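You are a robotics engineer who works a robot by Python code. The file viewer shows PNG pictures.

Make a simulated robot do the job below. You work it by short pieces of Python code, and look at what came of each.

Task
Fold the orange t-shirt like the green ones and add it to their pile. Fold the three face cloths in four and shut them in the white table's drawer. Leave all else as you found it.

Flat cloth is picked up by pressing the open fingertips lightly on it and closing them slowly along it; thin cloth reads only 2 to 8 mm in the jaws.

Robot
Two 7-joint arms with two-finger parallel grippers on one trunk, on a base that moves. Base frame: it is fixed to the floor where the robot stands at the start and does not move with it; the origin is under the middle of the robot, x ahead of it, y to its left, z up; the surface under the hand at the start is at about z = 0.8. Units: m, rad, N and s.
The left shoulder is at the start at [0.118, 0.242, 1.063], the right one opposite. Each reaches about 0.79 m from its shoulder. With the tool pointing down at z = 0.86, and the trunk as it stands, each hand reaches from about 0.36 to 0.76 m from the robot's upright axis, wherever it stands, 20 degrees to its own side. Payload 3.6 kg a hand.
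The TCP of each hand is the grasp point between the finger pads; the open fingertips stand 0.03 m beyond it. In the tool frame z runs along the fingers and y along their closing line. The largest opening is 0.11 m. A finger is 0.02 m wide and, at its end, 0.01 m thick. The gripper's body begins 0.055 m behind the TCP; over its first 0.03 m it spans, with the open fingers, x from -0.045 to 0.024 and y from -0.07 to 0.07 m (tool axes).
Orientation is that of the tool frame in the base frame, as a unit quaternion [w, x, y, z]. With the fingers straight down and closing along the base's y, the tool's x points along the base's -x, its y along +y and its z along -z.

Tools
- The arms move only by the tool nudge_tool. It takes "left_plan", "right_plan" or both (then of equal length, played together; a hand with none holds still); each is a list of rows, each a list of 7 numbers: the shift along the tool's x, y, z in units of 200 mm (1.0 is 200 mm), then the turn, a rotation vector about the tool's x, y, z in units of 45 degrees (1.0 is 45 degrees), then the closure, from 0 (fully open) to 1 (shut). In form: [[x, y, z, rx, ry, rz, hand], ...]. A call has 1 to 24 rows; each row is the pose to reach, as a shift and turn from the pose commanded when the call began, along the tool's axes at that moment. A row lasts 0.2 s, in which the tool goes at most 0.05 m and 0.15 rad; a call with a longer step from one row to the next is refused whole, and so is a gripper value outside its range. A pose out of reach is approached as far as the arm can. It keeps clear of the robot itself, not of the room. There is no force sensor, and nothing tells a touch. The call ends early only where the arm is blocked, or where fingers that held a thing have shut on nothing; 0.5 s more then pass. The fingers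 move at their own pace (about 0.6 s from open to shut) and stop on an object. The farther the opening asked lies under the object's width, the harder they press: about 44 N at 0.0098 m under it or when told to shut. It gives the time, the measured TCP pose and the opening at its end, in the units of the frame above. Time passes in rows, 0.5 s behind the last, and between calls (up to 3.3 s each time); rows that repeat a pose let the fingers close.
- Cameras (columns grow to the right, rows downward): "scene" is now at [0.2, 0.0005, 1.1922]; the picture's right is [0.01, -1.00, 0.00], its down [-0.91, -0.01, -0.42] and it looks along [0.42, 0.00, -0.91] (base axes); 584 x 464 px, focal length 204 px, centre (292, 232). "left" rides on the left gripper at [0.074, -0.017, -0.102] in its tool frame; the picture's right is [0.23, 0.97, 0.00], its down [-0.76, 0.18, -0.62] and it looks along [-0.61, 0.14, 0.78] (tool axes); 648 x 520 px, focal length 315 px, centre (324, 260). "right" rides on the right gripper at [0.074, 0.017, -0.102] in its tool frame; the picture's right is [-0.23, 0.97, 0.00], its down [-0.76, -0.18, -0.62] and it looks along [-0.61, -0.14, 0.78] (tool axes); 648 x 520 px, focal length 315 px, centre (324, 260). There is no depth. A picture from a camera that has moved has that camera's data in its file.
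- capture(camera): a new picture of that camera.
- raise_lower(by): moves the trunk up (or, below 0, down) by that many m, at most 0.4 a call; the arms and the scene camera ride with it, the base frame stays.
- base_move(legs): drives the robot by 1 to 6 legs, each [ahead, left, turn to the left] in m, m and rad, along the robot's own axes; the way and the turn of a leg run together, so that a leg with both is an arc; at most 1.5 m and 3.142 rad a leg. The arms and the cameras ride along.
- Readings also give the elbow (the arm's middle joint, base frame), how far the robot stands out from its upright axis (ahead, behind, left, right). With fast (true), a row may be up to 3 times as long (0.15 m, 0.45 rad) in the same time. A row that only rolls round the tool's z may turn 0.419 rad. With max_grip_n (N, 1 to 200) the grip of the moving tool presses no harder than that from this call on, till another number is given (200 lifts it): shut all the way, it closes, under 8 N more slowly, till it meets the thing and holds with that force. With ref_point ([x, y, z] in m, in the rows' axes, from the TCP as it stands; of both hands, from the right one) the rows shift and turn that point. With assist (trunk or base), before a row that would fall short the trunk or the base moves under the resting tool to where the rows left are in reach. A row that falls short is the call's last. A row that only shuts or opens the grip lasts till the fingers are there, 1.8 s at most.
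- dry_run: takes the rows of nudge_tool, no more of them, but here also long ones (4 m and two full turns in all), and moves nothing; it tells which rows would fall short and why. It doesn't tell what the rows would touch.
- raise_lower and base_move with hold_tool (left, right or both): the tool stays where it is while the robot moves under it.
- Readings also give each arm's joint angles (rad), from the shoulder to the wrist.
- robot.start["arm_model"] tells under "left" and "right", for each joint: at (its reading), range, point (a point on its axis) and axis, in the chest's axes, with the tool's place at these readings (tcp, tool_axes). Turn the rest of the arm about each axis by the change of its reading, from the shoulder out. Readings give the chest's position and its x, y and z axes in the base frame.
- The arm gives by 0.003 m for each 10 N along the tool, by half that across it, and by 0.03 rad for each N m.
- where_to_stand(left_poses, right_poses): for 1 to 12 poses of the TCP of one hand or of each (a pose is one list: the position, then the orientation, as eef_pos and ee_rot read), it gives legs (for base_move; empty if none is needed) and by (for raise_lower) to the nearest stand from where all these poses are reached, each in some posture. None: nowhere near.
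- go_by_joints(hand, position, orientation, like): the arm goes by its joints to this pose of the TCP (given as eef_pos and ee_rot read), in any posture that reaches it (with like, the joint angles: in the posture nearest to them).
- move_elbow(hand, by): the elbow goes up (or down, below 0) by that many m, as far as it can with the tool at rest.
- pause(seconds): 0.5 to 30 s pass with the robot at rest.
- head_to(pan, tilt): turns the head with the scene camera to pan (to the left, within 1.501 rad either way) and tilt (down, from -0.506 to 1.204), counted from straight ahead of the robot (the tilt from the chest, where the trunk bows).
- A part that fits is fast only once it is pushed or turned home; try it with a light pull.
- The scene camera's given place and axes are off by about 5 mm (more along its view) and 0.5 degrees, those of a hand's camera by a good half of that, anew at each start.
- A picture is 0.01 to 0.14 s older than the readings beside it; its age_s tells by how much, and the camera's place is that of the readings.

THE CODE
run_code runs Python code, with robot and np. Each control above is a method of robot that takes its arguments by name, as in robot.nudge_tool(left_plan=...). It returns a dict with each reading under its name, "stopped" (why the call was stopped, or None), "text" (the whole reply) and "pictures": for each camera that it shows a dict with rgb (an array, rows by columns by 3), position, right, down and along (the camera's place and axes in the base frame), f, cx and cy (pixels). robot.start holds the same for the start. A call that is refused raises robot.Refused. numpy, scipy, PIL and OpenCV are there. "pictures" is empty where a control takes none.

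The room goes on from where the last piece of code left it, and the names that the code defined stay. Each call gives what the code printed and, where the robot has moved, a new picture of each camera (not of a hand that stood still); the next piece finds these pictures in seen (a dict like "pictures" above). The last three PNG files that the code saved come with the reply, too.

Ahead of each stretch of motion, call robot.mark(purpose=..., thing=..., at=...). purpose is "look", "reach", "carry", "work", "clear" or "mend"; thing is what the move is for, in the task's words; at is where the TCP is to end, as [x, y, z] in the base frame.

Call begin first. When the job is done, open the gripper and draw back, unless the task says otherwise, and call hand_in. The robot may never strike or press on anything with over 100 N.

Request:
begin()

```text
The code runs in /workdir/runs/start0.
time: 0.0
left_eef_pos: [0.4447, 0.1811, 0.945]
left_ee_rot: [-0.002, 0.0, 1.0, -0.002]
left_grip_width: 0.1099
left_joint angles: [1.974, 0.827, -1.463, 2.14, 2.464, -2.084, 2.035]
left_elbow: [0.348, 0.452, 1.0953]
right_eef_pos: [0.4561, -0.2412, 0.8908]
right_ee_rot: [0.0, -0.003, 1.0, 0.0]
right_grip_width: 0.1099
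right_joint angles: [2.107, 0.997, -1.813, 2.147, -2.018, 1.778, -2.571]
right_elbow: [0.3061, -0.4881, 1.106]
trunk travel left (down, up): [-0.181, 0.582]
robot x, y, heading: [-0.0006, -0.004, 0.005]
stands out: [0.51, 0.27, 0.52, 0.56]
chest position: [0.0992, -0.0, 1.0681]
chest axes: [[0.9617, 0.0, -0.2742], [0.0, 1.0, 0.0], [0.2742, 0.0, 0.9617]]
head pan, tilt: [0.009, 1.133]
at 0 s; pictures: scene, right, left
```

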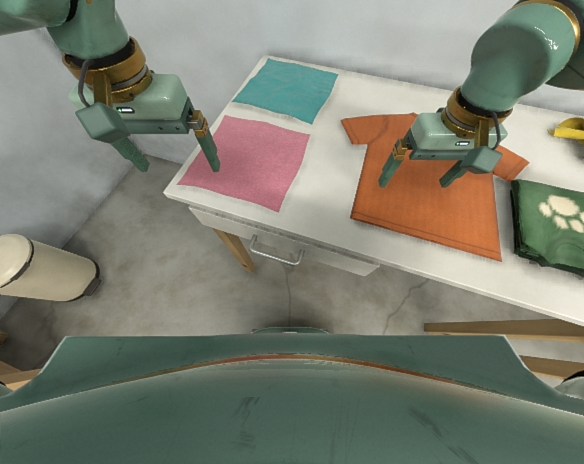

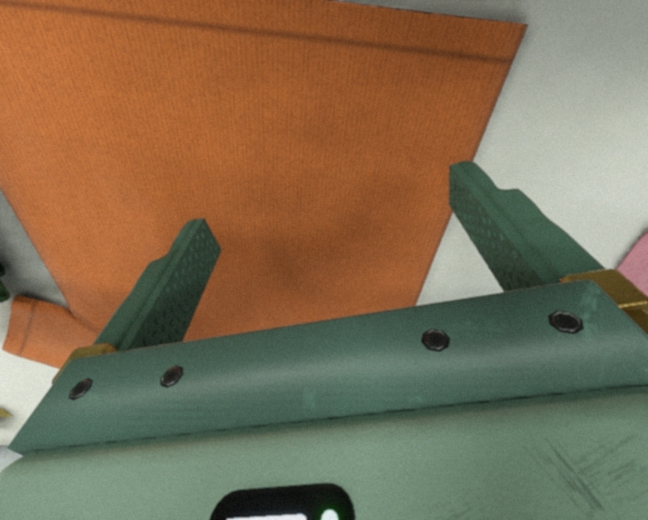

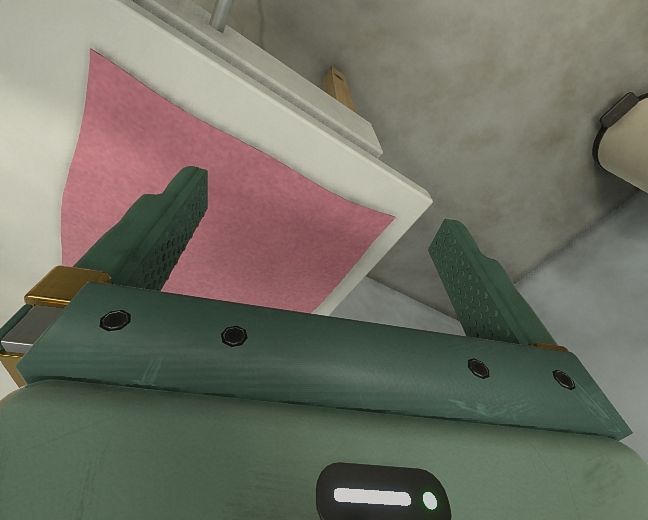

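```python
import numpy as np, cv2, json
from PIL import Image
s=robot.start
print(s.keys())
for k,v in s.items():
    if k not in('pictures',): print(k, v)
for c,p in s['pictures'].items():
    print(c,{k:(v if k!='rgb' else v.shape) for k,v in p.items()})
def save(rgb,name,scale=2,crop=None):
    im=rgb
    if crop: im=im[crop[1]:crop[3],crop[0]:crop[2]]
    im=cv2.resize(im,None,fx=scale,fy=scale,interpolation=cv2.INTER_CUBIC)
    Image.fromarray(im).save(name)
save(s['pictures']['scene']['rgb'],'s0.png',2.5)
```

```text
dict_keys(['stopped', 'text', 'time', 'left_eef_pos', 'left_ee_rot', 'left_grip_width', 'left_joint angles', 'left_elbow', 'right_eef_pos', 'right_ee_rot', 'right_grip_width', 'right_joint angles', 'right_elbow', 'trunk travel left (down, up)', 'robot x, y, heading', 'stands out', 'chest position', 'chest axes', 'head pan, tilt', 'pictures', 'arm_model'])
stopped None
text time: 0.0
left_eef_pos: [0.4447, 0.1811, 0.945]
left_ee_rot: [-0.002, 0.0, 1.0, -0.002]
left_grip_width: 0.1099
left_joint angles: [1.974, 0.827, -1.463, 2.14, 2.464, -2.084, 2.035]
left_elbow: [0.348, 0.452, 1.0953]
right_eef_pos: [0.4561, -0.2412, 0.8908]
right_ee_rot: [0.0, -0.003, 1.0, 0.0]
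right_grip_width: 0.1099
right_joint angles: [2.107, 0.997, -1.813, 2.147, -2.018, 1.778, -2.571]
right_elbow: [0.3061, -0.4881, 1.106]
trunk travel left (down, up): [-0.181, 0.582]
robot x, y, heading: [-0.0006, -0.004, 0.005]
stands out: [0.51, 0.27, 0.52, 0.56]
chest position: [0.0992, -0.0, 1.0681]
chest axes: [[0.9617, 0.0, -0.2742], [0.0, 1.0, 0.0], [0.2742, 0.0, 0.9617]]
head pan, tilt: [0.009, 1.133]
time 0.0
left_eef_pos [0.4447, 0.1811, 0.945]
left_ee_rot [-0.002, 0.0, 1.0, -0.002]
left_grip_width 0.1099
left_joint angles [1.974, 0.827, -1.463, 2.14, 2.464, -2.084, 2.035]
left_elbow [0.348, 0.452, 1.0953]
right_eef_pos [0.4561, -0.2412, 0.8908]
right_ee_rot [0.0, -0.003, 1.0, 0.0]
right_grip_width 0.1099
right_joint angles [2.107, 0.997, -1.813, 2.147, -2.018, 1.778, -2.571]
right_elbow [0.3061, -0.4881, 1.106]
trunk travel left (down, up) [-0.181, 0.582]
robot x, y, heading [-0.0006, -0.004, 0.005]
stands out [0.51, 0.27, 0.52, 0.56]
chest position [0.0992, -0.0, 1.0681]
chest axes [[0.9617, 0.0, -0.2742], [0.0, 1.0, 0.0], [0.2742, 0.0, 0.9617]]
head pan, tilt [0.009, 1.133]
arm_model {'left': {'at': [1.97397, 0.82816, -1.46293, 2.13908, 2.46406, -2.08462, 2.03505], 'range': [[-1.15192, 2.96706], [-0.40143, 2.56563], [-2.56563, 2.56563], [0.03491, 2.51327], [-2.86234, 2.86234], [-2.86234, 2.86234], [-3.00197, 3.00197]], 'point': [[0.0193, 0.1737, 0.0001], [0.0193, 0.2417, 0.0001], [0.0775, 0.3107, 0.025], [0.2317, 0.452, 0.0943], [0.275, 0.3708, 0.1238], [0.3137, 0.1821, 0.1596], [0.3286, 0.1819, 0.1067]], 'axis': [[0.0, -1.0, 0.0], [-0.393, 0.0, 0.9195], [-0.6219, -0.7367, -0.2657], [0.4636, -0.0728, -0.883], [-0.1972, 0.9631, -0.183], [-0.8804, 0.3902, 0.2696], [-0.2715, 0.0043, 0.9624]], 'slides': [False, False, False, False, False, False, False], 'tcp': [0.3653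, 0.1813, -0.0233], 'tool_axes': [[-0.9624, 0.0004, -0.2715], [0.0016, 1.0, -0.0041], [0.2715, -0.0043, -0.9624]]}, 'right': {'at': [2.10749, 0.99588, -1.8134, 2.14641, -2.01795, 1.77832, -2.57017], 'range': [[-1.15192, 2.96706], [-0.40143, 2.56563], [-2.56563, 2.56563], [0.03491, 2.51327], [-2.86234, 2.86234], [-2.86234, 2.86234], [-3.00197, 3.00197]], 'point': [[0.0193, -0.1737, 0.0001], [0.0193, -0.2417, 0.0001], [0.063, -0.3202, 0.0262], [0.189, -0.4881, 0.0931], [0.2536, -0.4174, 0.1056], [0.339, -0.2412, 0.1105], [0.3541, -0.2412, 0.0576]], 'axis': [[0.0, -1.0, 0.0], [0.5118, 0.0, -0.8591], [0.4671, -0.8393, 0.2783], [-0.3236, 0.1306, 0.9371], [0.436, 0.8996, 0.0251], [-0.3165, 0.7264, -0.6101], [0.2743, 0.0004, -0.9617]], 'slides': [False, False, False, False, False, False, False], 'tcp': [0.3911, -0.2411, -0.0722], 'tool_axes': [[-0.9616, -0.0046, -0.2743], [-0.0045, 1.0, -0.0009], [0.2743, 0.0004, -0.9617]]}}
scene {'position': array([2.0000e-01, 5.0000e-04, 1.1922e+00]), 'right': array([ 0.0087, -1.    ,  0.    ]), 'down': array([-0.9056, -0.0078, -0.424 ]), 'along': array([ 0.424 ,  0.0037, -0.9056]), 'f': 204.2, 'cx': 292.0, 'cy': 232.0, 'age_s': 0.024, 'rgb': (464, 584, 3)}
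right {'position': array([ 0.3832, -0.2236,  0.9926]), 'right': array([2.215e-01, 9.752e-01, 7.000e-04]), 'down': array([ 0.7629, -0.1738,  0.6228]), 'along': array([ 0.6075, -0.1374, -0.7824]), 'f': 315.0, 'cx': 324.0, 'cy': 260.0, 'age_s': 0.045, 'rgb': (520, 648, 3)}
left {'position': array([0.372 , 0.1635, 1.0485]), 'right': array([-0.2279,  0.9736, -0.0029]), 'down': array([0.7634, 0.1805, 0.6201]), 'along': array([ 0.6043,  0.1392, -0.7845]), 'f': 315.0, 'cx': 324.0, 'cy': 260.0, 'age_s': 0.036, 'rgb': (520, 648, 3)}
at 0 s; pictures: s0.png
```

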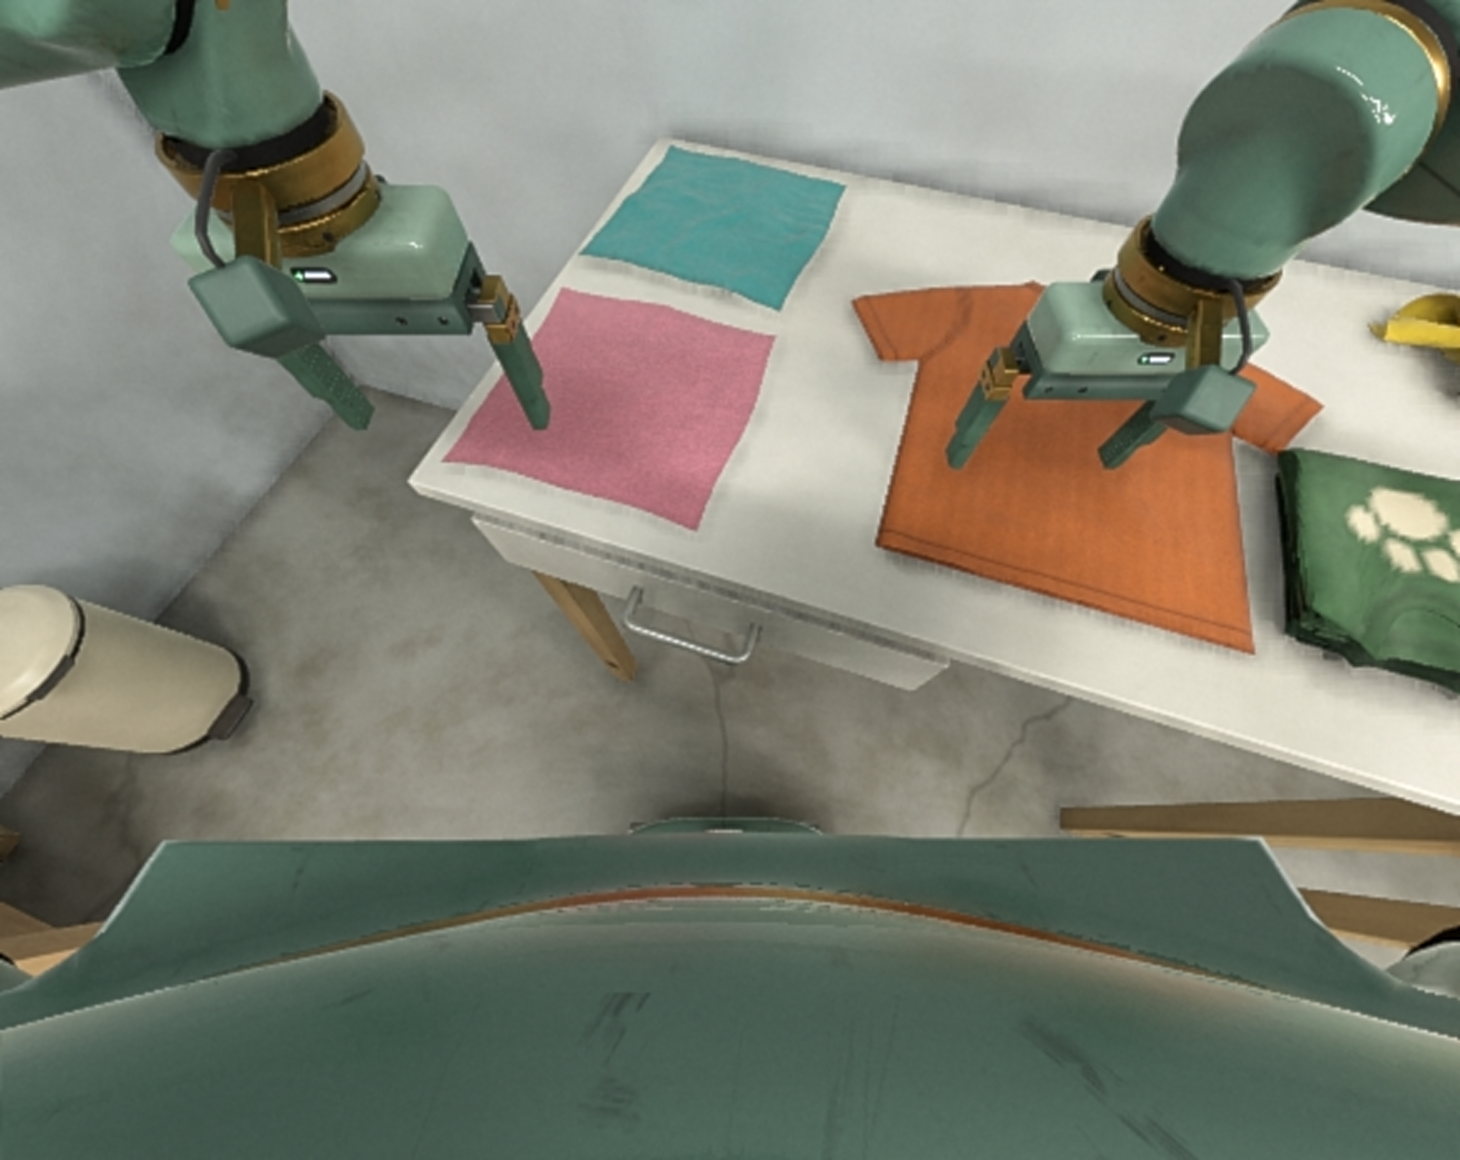

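```python
robot.mark(purpose="look", thing="green t-shirts' pile and the third face cloth", at=[0.4561,-0.2412,0.8908])
r=robot.head_to(pan=-0.9, tilt=0.75)
print(r['text'])
p=r['pictures'].get('scene') or robot.capture(camera='scene')['pictures']['scene']
P_r=p
print({k:v for k,v in p.items() if k!='rgb'})
save(p['rgb'],'s1.png',2.5)
```

```text
time: 1.6
left_eef_pos: [0.4447, 0.1811, 0.945]
left_ee_rot: [-0.002, 0.0, 1.0, -0.002]
left_grip_width: 0.1099
left_joint angles: [1.974, 0.827, -1.463, 2.14, 2.464, -2.084, 2.035]
left_elbow: [0.348, 0.452, 1.0953]
right_eef_pos: [0.4561, -0.2412, 0.8908]
right_ee_rot: [0.0, -0.003, 1.0, 0.0]
right_grip_width: 0.1099
right_joint angles: [2.107, 0.997, -1.813, 2.147, -2.018, 1.778, -2.571]
right_elbow: [0.3061, -0.4881, 1.106]
trunk travel left (down, up): [-0.181, 0.582]
robot x, y, heading: [-0.0006, -0.004, 0.005]
stands out: [0.51, 0.27, 0.52, 0.56]
chest position: [0.0992, -0.0, 1.0681]
chest axes: [[0.9617, 0.0, -0.2742], [0.0, 1.0, 0.0], [0.2742, 0.0, 0.9617]]
head pan, tilt: [-0.901, 0.75]
{'position': array([ 0.1907, -0.067 ,  1.2207]), 'right': array([-7.838e-01, -6.210e-01,  5.000e-04]), 'down': array([-0.4242,  0.5348, -0.7308]), 'along': array([ 0.4536, -0.573 , -0.6826]), 'f': 204.2, 'cx': 292.0, 'cy': 232.0, 'age_s': 0.029}
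at 2 s; pictures: scene, s1.png
```

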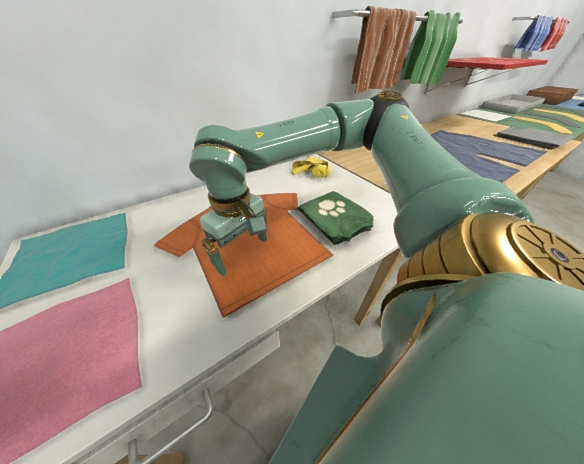

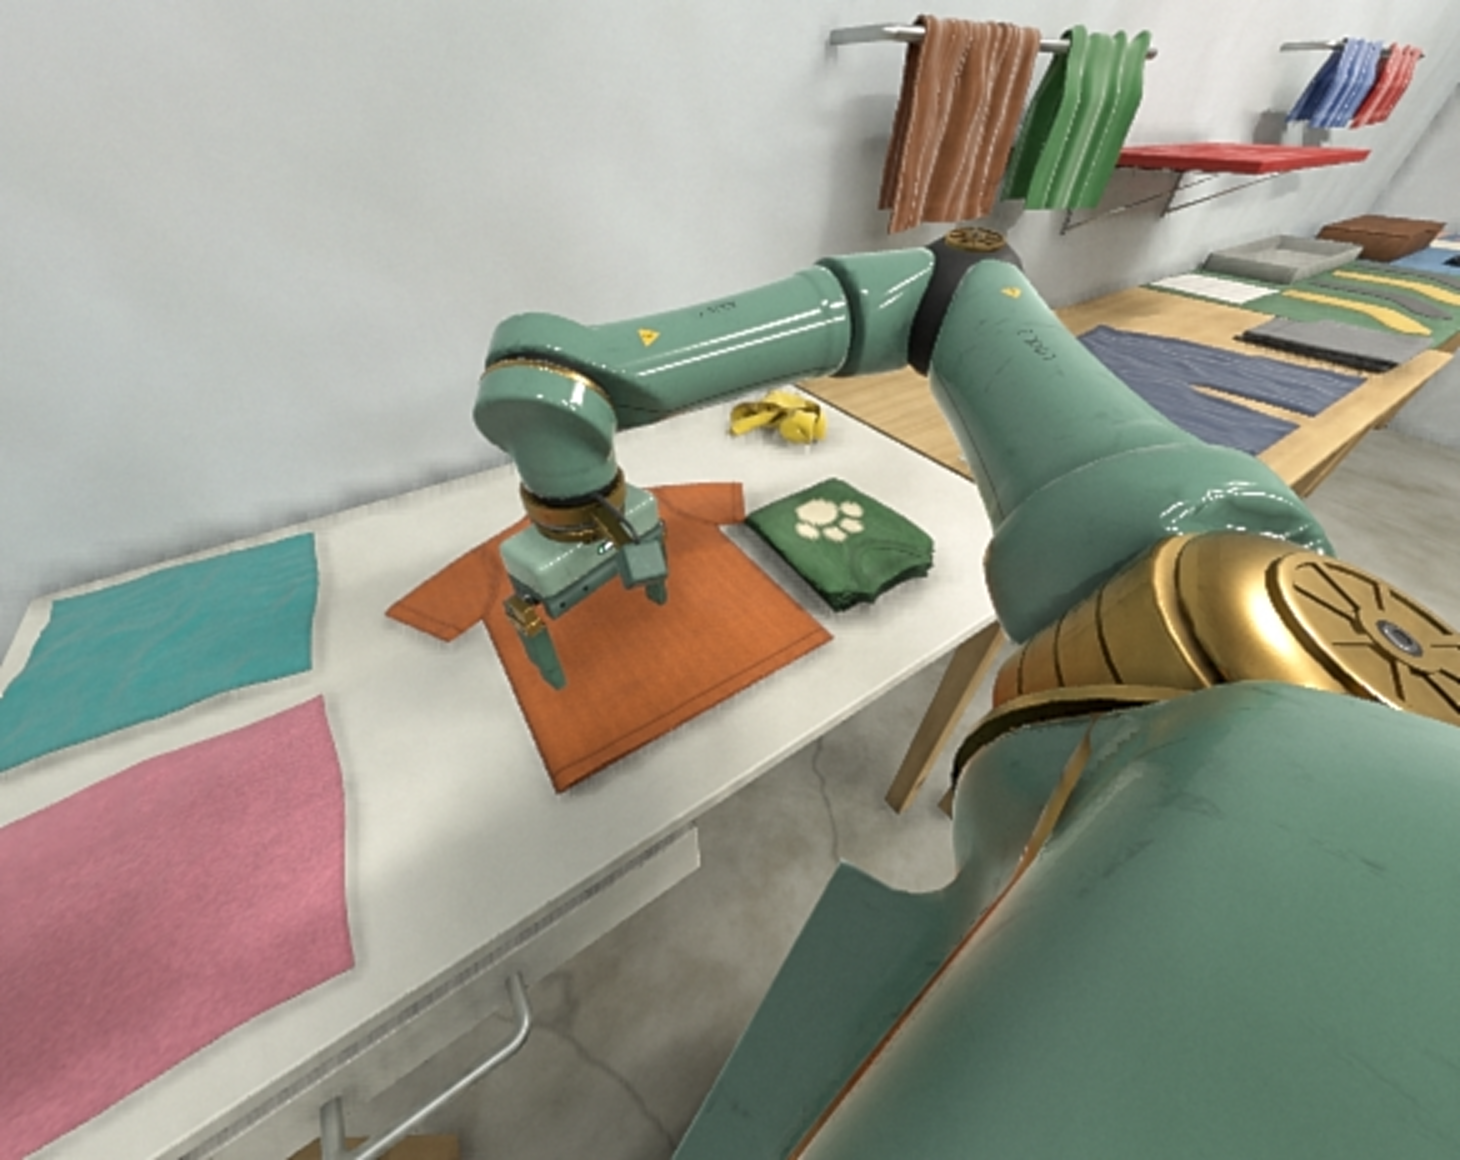

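```python
P0=robot.start['pictures']['scene']; PR0=robot.start['pictures']['right']; PL0=robot.start['pictures']['left']
def ray(p,u,v):
    d=np.array(p['along'])+np.array(p['right'])*(u-p['cx'])/p['f']+np.array(p['down'])*(v-p['cy'])/p['f']
    return np.array(p['position']),d/np.linalg.norm(d)
def onz(p,u,v,z):
    o,d=ray(p,u,v); return o+d*(z-o[2])/d[2]
def proj(p,X):
    X=np.asarray(X,float)-p['position']
    z=X@p['along']
    return np.stack([p['cx']+p['f']*(X@p['right'])/z, p['cy']+p['f']*(X@p['down'])/z],-1)
def tri(obs):
    A=np.zeros((3,3));b=np.zeros(3)
    for p,u,v in obs:
        o,d=ray(p,u,v);M=np.eye(3)-np.outer(d,d);A+=M;b+=M@o
    X=np.linalg.solve(A,b)
    return X,[np.round(proj(p,X)-[u,v],1) for p,u,v in obs]
print('pink near right',tri([(P0,697/2.5,531/2.5),(PL0,91,48)]))
print('pink near left',tri([(P0,442/2.5,461/2.5),(PL0,395,216)]))
print('table corner',tri([(P0,409/2.5,482/2.5),(PL0,432,199)]))
print('shirt hem left',tri([(P0,876/2.5,545/2.5),(PR0,526,24)]))
print('shirt hem left',tri([(P0,876/2.5,545/2.5),(P_r,556/2.5,792/2.5),(PR0,526,24)]))
save(P_r['rgb'],'a.png',7,(270,140,400,260))
save(P0['rgb'],'b.png',7,(470,100,584,290))
```

```text
pink near right (array([0.42076481, 0.02995097, 0.8194709 ]), [array([ 0.2, -0.3]), array([ 0.8, -1.1])])
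pink near left (array([0.47230143, 0.24234914, 0.84725615]), [array([ 1.1, -1.1]), array([ 3.8, -2.7])])
table corner (array([0.45602841, 0.26779265, 0.84008512]), [array([ 2.1, -1.1]), array([ 6.3, -2.7])])
shirt hem left (array([ 0.41397557, -0.12647258,  0.80110762]), [array([0.8, 1.6]), array([3.8, 7.3])])
shirt hem left (array([ 0.415542  , -0.12633837,  0.80381974]), [array([1. , 0.4]), array([1.8, 1.4]), array([ 6.4, 11.4])])
at 2 s; pictures: a.png, b.png
```

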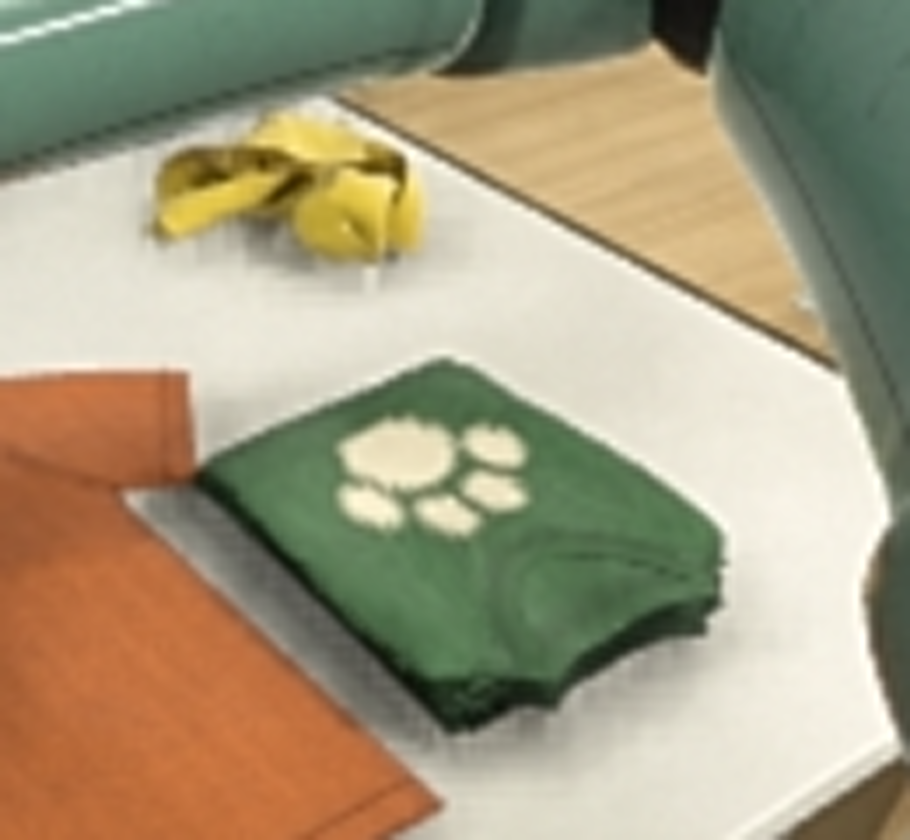

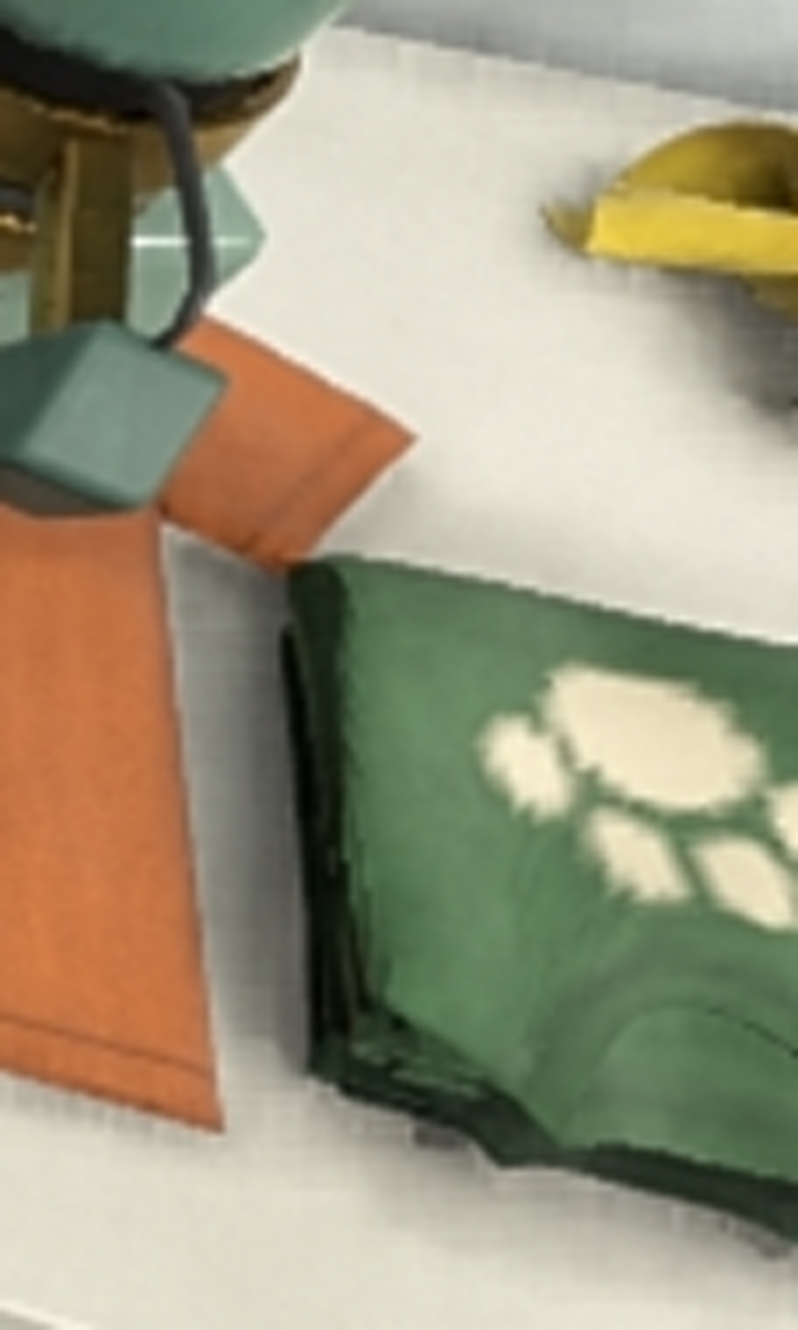

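```python
def ortho(p,z,xr,yr,res=0.001,Rm=np.eye(2),o=np.zeros(2),grid=0.05):
    # image up = +x(frame), image left = +y(frame)
    xs=np.arange(xr[1],xr[0],-res); ys=np.arange(yr[1],yr[0],-res)
    Y,X=np.meshgrid(ys,xs)
    W=np.stack([X,Y],-1)@Rm.T+o
    Pw=np.concatenate([W,np.full(X.shape+(1,),z)],-1)
    uv=proj(p,Pw).astype(np.float32)
    dep=(Pw-p['position'])@p['along']
    im=cv2.remap(p['rgb'],uv[...,0]-0.5,uv[...,1]-0.5,cv2.INTER_CUBIC)
    im[dep<=0.01]=0
    im=im.copy()
    if grid:
        ov=im.copy()
        for gx in np.arange(np.ceil(xr[0]/grid)*grid,xr[1],grid):
            r_=int(round((xr[1]-gx)/res)); cv2.line(ov,(0,r_),(im.shape[1],r_),(0,0,255),1)
        for gy in np.arange(np.ceil(yr[0]/grid)*grid,yr[1],grid):
            c_=int(round((yr[1]-gy)/res)); cv2.line(ov,(c_,0),(c_,im.shape[0]),(0,0,255),1)
        im=cv2.addWeighted(ov,0.25,im,0.75,0)
        for gx in np.arange(np.ceil(xr[0]/grid)*grid,xr[1],grid):
            r_=int(round((xr[1]-gx)/res)); cv2.putText(im,'%.2f'%gx,(2,r_-2),cv2.FONT_HERSHEY_SIMPLEX,0.4,(255,0,0),1)
        for gy in np.arange(np.ceil(yr[0]/grid)*grid,yr[1],grid):
            c_=int(round((yr[1]-gy)/res)); cv2.putText(im,'%.2f'%gy,(c_+2,12),cv2.FONT_HERSHEY_SIMPLEX,0.4,(255,0,0),1)
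    return im
Image.fromarray(ortho(P0,0.8,(0.05,1.05),(-1.1,0.45))).save('o0.png')
Image.fromarray(ortho(P_r,0.8,(0.05,1.05),(-1.1,0.45))).save('o1.png')
```

```text
at 2 s; pictures: o0.png, o1.png
```

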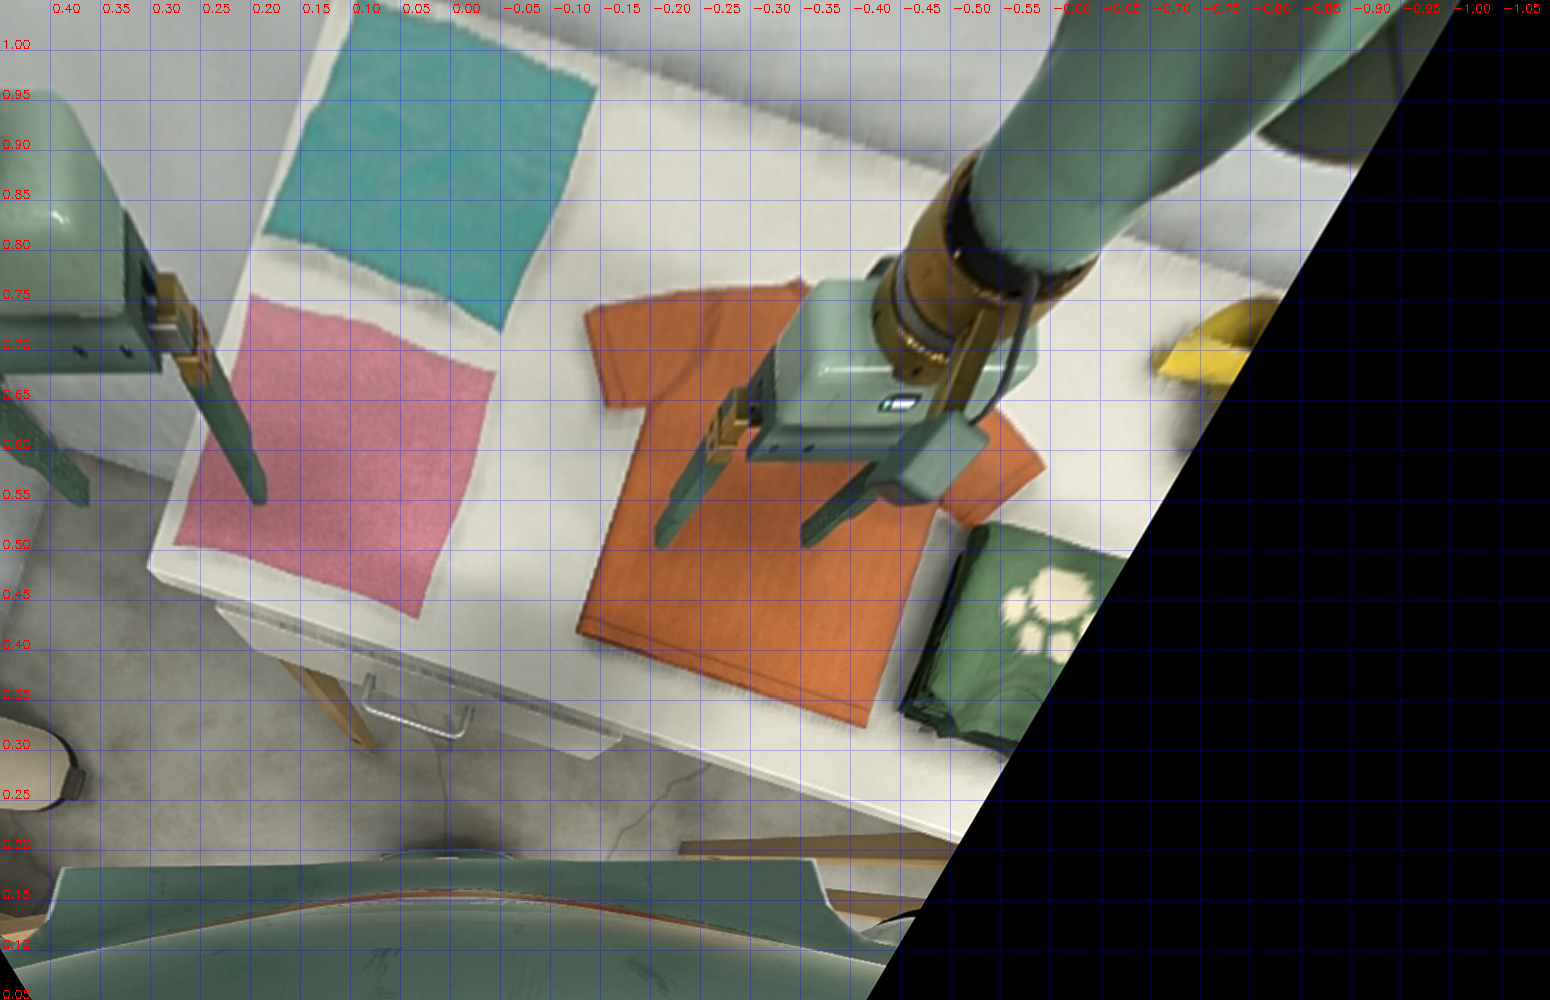

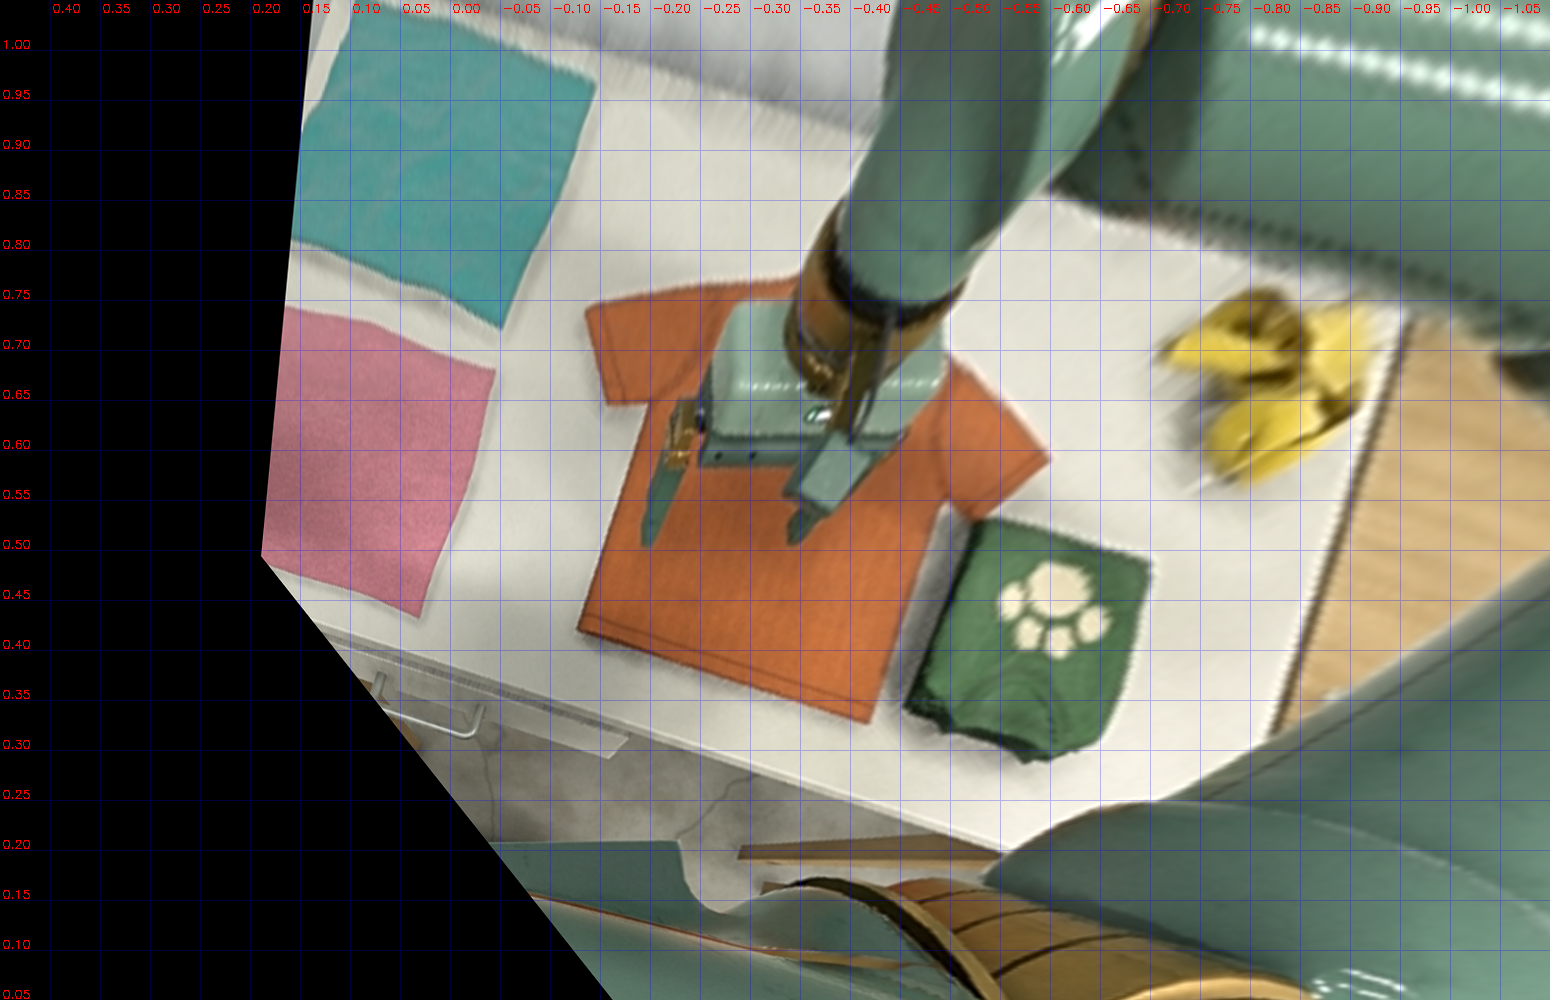

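```python
e1=onz(P0,409/2.5,482/2.5,0.8); e2=onz(P0,1460/2.5,803/2.5,0.8)
print(e1,e2,np.degrees(np.arctan2(e1[0]-e2[0],e1[1]-e2[1])))
TH=np.radians(-18.5)
RT=np.array([[np.cos(TH),-np.sin(TH)],[np.sin(TH),np.cos(TH)]])
def toT(X):
    X=np.asarray(X,float); o=X.copy(); o[...,:2]=X[...,:2]@RT; return o
def toB(X):
    X=np.asarray(X,float); o=X.copy(); o[...,:2]=X[...,:2]@RT.T; return o
np.set_printoptions(precision=4,suppress=True)
for n,(p,u,v,z) in dict(corner=(P0,135,153,0),wallpt=(P0,65,245,0),bin=(P0,100,282,0.02),legL=(P0,252,271,0),legR=(P0,425,328,0),legR2=(P_r,359,324,0),base=(P0,290,327,0.25),wood=(P0,6,338,0)).items():
    print(n,onz(p,u,v,z),toT(onz(p,u,v,z)))
Image.fromarray(ortho(P0,0.8,(0.25,1.05),(-0.85,0.55),Rm=RT)).save('o0.png')
Image.fromarray(ortho(P_r,0.8,(0.25,1.05),(-0.85,0.55),Rm=RT)).save('o1.png')
print(toT(robot.start['left_eef_pos']),toT(robot.start['right_eef_pos']))
```

```text
[0.48188364 0.30218688 0.8       ] [ 0.21468772 -0.51353759  0.8       ] 18.136548879438703
corner [1.4342 1.2474 0.    ] [0.9643 1.638  0.    ]
wallpt [0.656  1.4257 0.    ] [0.1697 1.5602 0.    ]
bin [0.4254 1.0945 0.02  ] [0.0561 1.1729 0.02  ]
legL [0.5013 0.2399 0.    ] [0.3993 0.3866 0.    ]
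legR [ 0.2042 -0.7022 -0.    ] [ 0.4165 -0.6011 -0.    ]
legR2 [ 0.1971 -0.7135  0.    ] [ 0.4133 -0.6141  0.    ]
base [0.2022 0.0089 0.25  ] [0.1889 0.0726 0.25  ]
wood [0.1383 1.4835 0.    ] [-0.3396  1.4507  0.    ]
[0.3643 0.3128 0.945 ] [ 0.5091 -0.084   0.8908]
at 2 s; pictures: o0.png, o1.png
```

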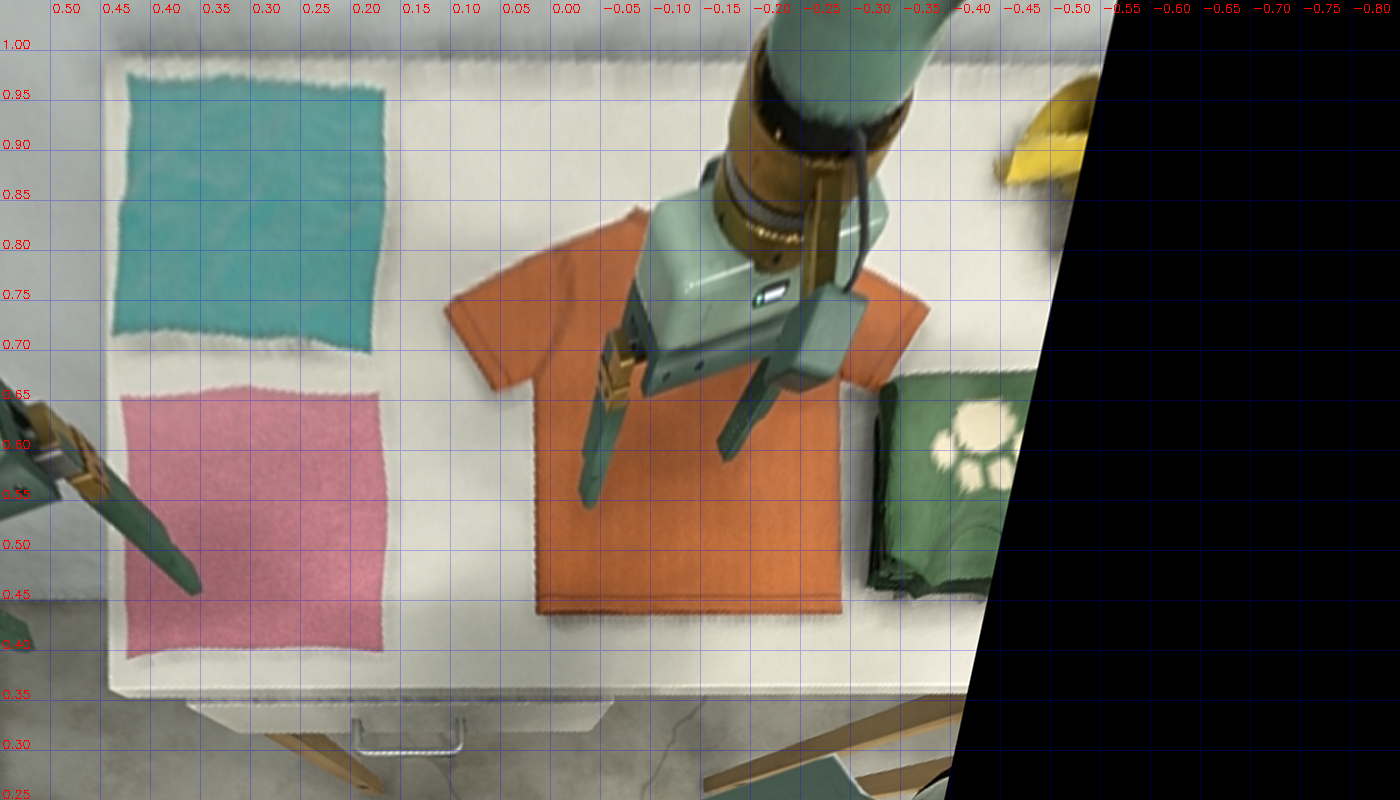

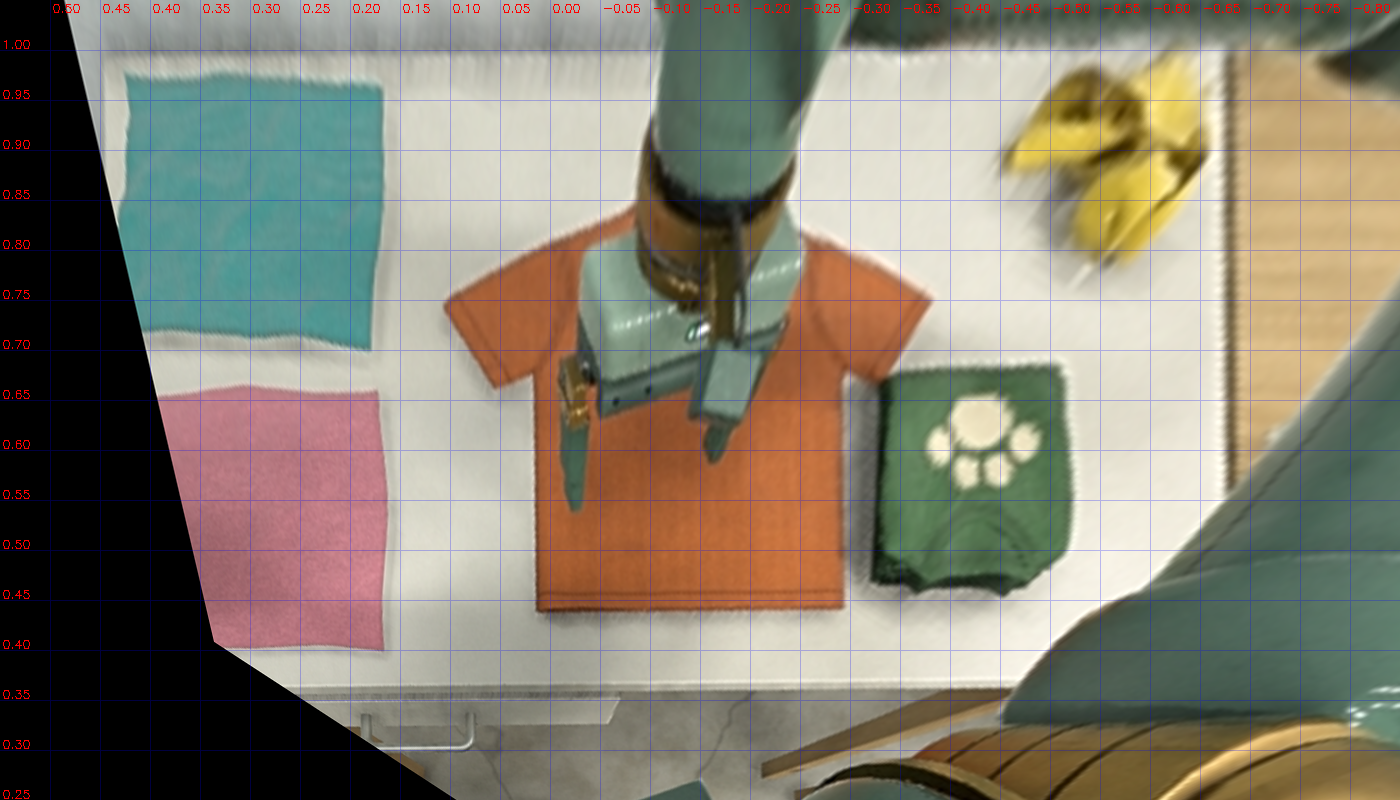

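```python
from scipy.spatial.transform import Rotation as Rot
from scipy.optimize import least_squares
TH=np.radians(-18.3)
RT=np.array([[np.cos(TH),-np.sin(TH)],[np.sin(TH),np.cos(TH)]])
RT3=np.eye(3);RT3[:2,:2]=RT
AM=robot.start['arm_model']
def q2R(q): return Rot.from_quat([q[1],q[2],q[3],q[0]]).as_matrix()
def R2q(R):
    q=Rot.from_matrix(R).as_quat(); return [float(q[3]),float(q[0]),float(q[1]),float(q[2])]
def rv(v): return Rot.from_rotvec(v).as_matrix()
def fk(h,q,full=False):
    m=AM[h]; R=np.eye(3); t=np.zeros(3); pts=[];axs=[]
    for i in range(7):
        p=np.array(m['point'][i]);a=np.array(m['axis'][i]);a=a/np.linalg.norm(a)
        pts.append(R@p+t);axs.append(R@a)
        Ri=rv(a*(q[i]-m['at'][i])); ti=p-Ri@p
        t=R@ti+t; R=R@Ri
    P=R@np.array(m['tcp'])+t; Rt=R@np.array(m['tool_axes']).T
    return (P,Rt,np.array(pts),np.array(axs)) if full else (P,Rt)
C0=np.array(robot.start['chest position']);CR0=np.array(robot.start['chest axes']).T
for h in('left','right'):
    P,R=fk(h,robot.start[h+'_joint angles']);print(C0+CR0@P,R2q(CR0@R))
RD=np.diag([-1.,1,-1])
def ori(yaw=0,ta=0,tl=0):
    # table frame. ta>0: fingers point ahead(+a); tl>0: fingers point to +l. degrees
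    return rv(np.radians([tl,-ta,0]))@rv([0,0,np.radians(yaw)])@RD
print(ori(0,30,0)[:,2],ori(0,0,30)[:,2])
def chestT(a,l,hd=0,C=C0,CR=CR0):
    Rz=rv([0,0,np.radians(hd)]); return np.array([a,l,0])+Rz@C, Rz@CR
def ik(h,P,R,ch,q0,w=0.01,ez=None):
    c,cr=ch; Pl=cr.T@(np.array(P)-c); Rl=cr.T@R
    rg=np.array(AM[h]['range']); q0=np.clip(q0,rg[:,0]+.031,rg[:,1]-.031)
    def f(q):
        p,r,pts,_=fk(h,q,True)
        e=[(p-Pl)*10,Rot.from_matrix(r@Rl.T).as_rotvec()*2,(q-q0)*w]
        if ez is not None: e.append([((c+cr@pts[3])[2]-ez)*0.2])
        return np.concatenate(e)
    s=least_squares(f,q0,bounds=(rg[:,0]+.03,rg[:,1]-.03))
    p,r,pts,_=fk(h,s.x,True)
    return s.x,np.linalg.norm(p-Pl),np.degrees(np.linalg.norm(Rot.from_matrix(r@Rl.T).as_rotvec())),c+cr@pts[3]
qL=np.array(robot.start['left_joint angles']);qR=np.array(robot.start['right_joint angles'])
def chain(h,poses,ch,q0,ez=1.1):
    q=np.array(q0)
    for P,o in poses:
        q,ep,er,el=ik(h,P,ori(*o),ch,q,ez=ez)
        print(h,P,o,np.round(q,2),'err %.3f %.1f'%(ep,er),np.round(el,2))
    return q
ch=chestT(0.09,-0.139)
print('left flap')
chain('left',[((0.73,0.06,.83),(0,0,0)),((0.73,-0.055,.94),(0,0,15)),((0.73,-0.17,.84),(0,0,35))],ch,qL)
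chain('right',[((0.46,-0.01,.83),(0,0,0)),((0.46,-0.055,.87),(0,0,15)),((0.46,-0.1,.84),(0,0,35))],ch,qR)
print('right flap')
chain('right',[((0.73,-0.34,.83),(0,0,0)),((0.73,-0.22,.94),(0,0,-15)),((0.73,-0.11,.84),(0,0,-35))],ch,qR)
chain('left',[((0.46,-0.27,.83),(0,0,0)),((0.46,-0.22,.87),(0,0,-15)),((0.46,-0.18,.84),(0,0,-35))],ch,qL)
print('half')
chain('left',[((0.8,-0.075,.83),(-90,0,0)),((0.64,-0.075,1.0),(-90,15,0)),((0.48,-0.075,.85),(-90,35,0))],ch,qL)
chain('right',[((0.8,-0.2,.83),(90,0,0)),((0.64,-0.2,1.0),(90,15,0)),((0.48,-0.2,.85),(90,35,0))],ch,qL)
print(tri([(P0,504,336),(P_r,336.5,345)]))
def pose7(P,R): return [float(x) for x in toB(P)]+R2q(RT3@R)
r=robot.where_to_stand(left_poses=[pose7((0.8,-0.075,.83),ori(-90)),pose7((0.48,-0.075,.85),ori(-90,35))],right_poses=[pose7((0.8,-0.2,.83),ori(90)),pose7((0.48,-0.2,.85),ori(90,35))])
print(r)
```

```text
[0.4438 0.1808 0.9455] [-0.0014656168584225961, 0.0010912128657271346, 0.9999958855720364, -0.002211348164449008]
[ 0.4554 -0.2413  0.8914] [7.906861567103329e-05, -0.002569558613251167, 0.999996575783772, 0.0004894255999361354]
[ 0.5    0.    -0.866] [ 0.     0.5   -0.866]
left flap
left (0.73, 0.06, 0.83) (0, 0, 0) [ 1.94  0.48 -1.89  1.22  2.22 -1.6   1.18] err 0.000 0.0 [0.5  0.22 1.08]
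left (0.73, -0.055, 0.94) (0, 0, 15) [ 2.03  0.06 -1.72  0.91  2.41 -2.21  1.6 ] err 0.000 0.0 [0.52 0.09 1.12]
left (0.73, -0.17, 0.84) (0, 0, 35) [ 1.73 -0.37 -1.57  0.52  1.91 -2.31  1.66] err 0.030 8.0 [ 0.49 -0.04  1.03]
right (0.46, -0.01, 0.83) (0, 0, 0) [ 1.97 -0.21 -1.8   1.65 -1.93  1.56 -1.76] err 0.000 0.0 [ 0.51 -0.29  1.09]
right (0.46, -0.055, 0.87) (0, 0, 15) [ 1.97  0.1  -1.71  2.   -1.98  1.37 -1.62] err 0.000 0.0 [ 0.52 -0.38  1.1 ]
right (0.46, -0.1, 0.84) (0, 0, 35) [ 1.98  0.41 -1.94  2.25 -2.13  0.77 -1.35] err 0.000 0.0 [ 0.5  -0.48  1.09]
right flap
right (0.73, -0.34, 0.83) (0, 0, 0) [ 1.98  0.47 -1.96  1.22 -1.8   1.55 -2.9 ] err 0.000 0.0 [ 0.5  -0.5   1.09]
right (0.73, -0.22, 0.94) (0, 0, -15) [ 2.24 -0.04 -2.22  0.91 -1.62  1.85 -2.97] err 0.001 0.3 [ 0.5  -0.35  1.17]
right (0.73, -0.11, 0.84) (0, 0, -35) [ 1.85 -0.37 -1.94  0.56 -2.39  2.11 -2.97] err 0.029 8.7 [ 0.49 -0.24  1.05]
left (0.46, -0.27, 0.83) (0, 0, 0) [ 1.97 -0.22 -1.8   1.64  2.13 -1.56  2.29] err 0.000 0.0 [0.5  0.01 1.09]
left (0.46, -0.22, 0.87) (0, 0, -15) [ 1.98  0.11 -1.71  2.01  1.94 -1.37  2.29] err 0.000 0.0 [0.52 0.11 1.1 ]
left (0.46, -0.18, 0.84) (0, 0, -35) [ 1.98  0.4  -1.94  2.24  1.41 -0.77  2.19] err 0.000 0.0 [0.5  0.2  1.09]
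half
left (0.8, -0.075, 0.83) (-90, 0, 0) [ 1.77 -0.2  -1.56  0.2   2.08 -1.76 -0.63] err 0.009 2.4 [0.51 0.01 1.04]
left (0.64, -0.075, 1.0) (-90, 15, 0) [ 2.    0.38 -1.38  1.7   2.24 -2.15  0.48] err 0.000 0.0 [0.5  0.19 1.11]
left (0.48, -0.075, 0.85) (-90, 35, 0) [ 1.98  0.27 -1.92  2.48  1.61 -2.05  1.38] err 0.001 0.3 [0.51 0.16 1.09]
right (0.8, -0.2, 0.83) (90, 0, 0) [ 1.78 -0.2  -1.58  0.2   2.09 -1.75 -0.63] err 0.010 2.6 [ 0.51 -0.29  1.04]
right (0.64, -0.2, 1.0) (90, 15, 0) [ 2.    0.37 -1.38  1.7   2.24 -2.15  0.49] err 0.000 0.0 [ 0.5  -0.47  1.11]
right (0.48, -0.2, 0.85) (90, 35, 0) [ 1.98  0.26 -1.92  2.48  1.61 -2.05  1.39] err 0.000 0.0 [ 0.51 -0.44  1.09]
(array([ 0.1973, -0.1318,  1.0495]), [array([-0.3, -1.7]), array([1., 1.])])
{'stopped': None, 'text': 'legs: None\nby: None', 'legs': None, 'by': None, 'pictures': {}}
at 2 s; pictures: scene
```

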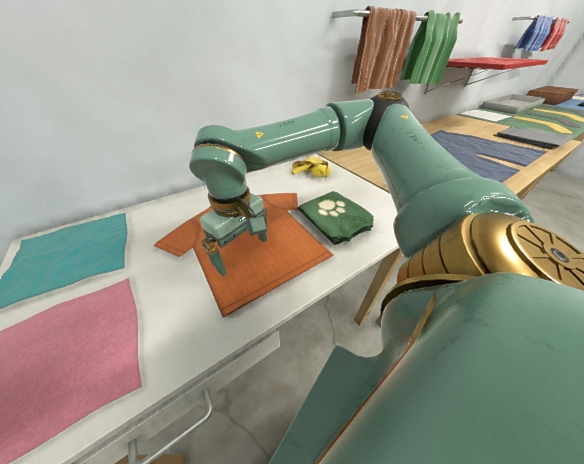

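```python
def ws(lp=None,rp=None):
    kw={}
    if lp: kw['left_poses']=lp
    if rp: kw['right_poses']=rp
    r=robot.where_to_stand(**kw); return r['legs'],r['by']
def pb(P,R): return [float(x) for x in P]+R2q(R)
for x in (0.28,0.32,0.36,0.40):
    for ta in (0,20,35):
        print(x,ta,ws([pb((x,0.07,0.85),ori(-90,ta))]))
for x in (0.68,0.72,0.76,0.8,0.86,0.92):
    print(x,ws([pb((x,0.07,0.83),ori(-90,0))]))
print(ws([pb((0.72,0.07,0.83),ori(-90,0)),pb((0.38,0.07,0.85),ori(-90,0))]))
print(ws([pb((0.72,0.07,0.83),ori(-90,0)),pb((0.40,0.07,0.85),ori(-90,20))]))
```

```text
0.28 0 ([], 0.1)
0.28 20 ([[-0.075, 0.0, 0.0]], 0.0)
0.28 35 ([[-0.075, 0.0, 0.0]], 0.1)
0.32 0 ([], 0.0)
0.32 20 ([], 0.1)
0.32 35 ([[-0.075, 0.0, 0.0]], 0.0)
0.36 0 ([], 0.0)
0.36 20 ([], 0.0)
0.36 35 ([], 0.1)
0.4 0 ([], 0.0)
0.4 20 ([], 0.0)
0.4 35 ([], 0.0)
0.68 ([[0.075, 0.0, 0.0]], -0.1)
0.72 ([[0.15, -0.075, 0.0]], 0.0)
0.76 ([[0.075, 0.0, 0.0], [0.0, 0.0, -0.262]], -0.1)
0.8 ([[0.15, -0.075, 0.0], [0.0, 0.0, -0.262]], 0.0)
0.86 ([[0.15, -0.075, 0.0], [0.0, 0.0, -0.524]], 0.0)
0.92 ([[0.225, 0.15, 0.0], [0.0, 0.0, -1.047]], 0.0)
([[0.075, 0.15, 0.0], [0.0, 0.0, -0.524]], 0.0)
([[0.15, -0.075, 0.0], [0.0, 0.0, -0.524]], 0.2)
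at 2 s; pictures: scene
```

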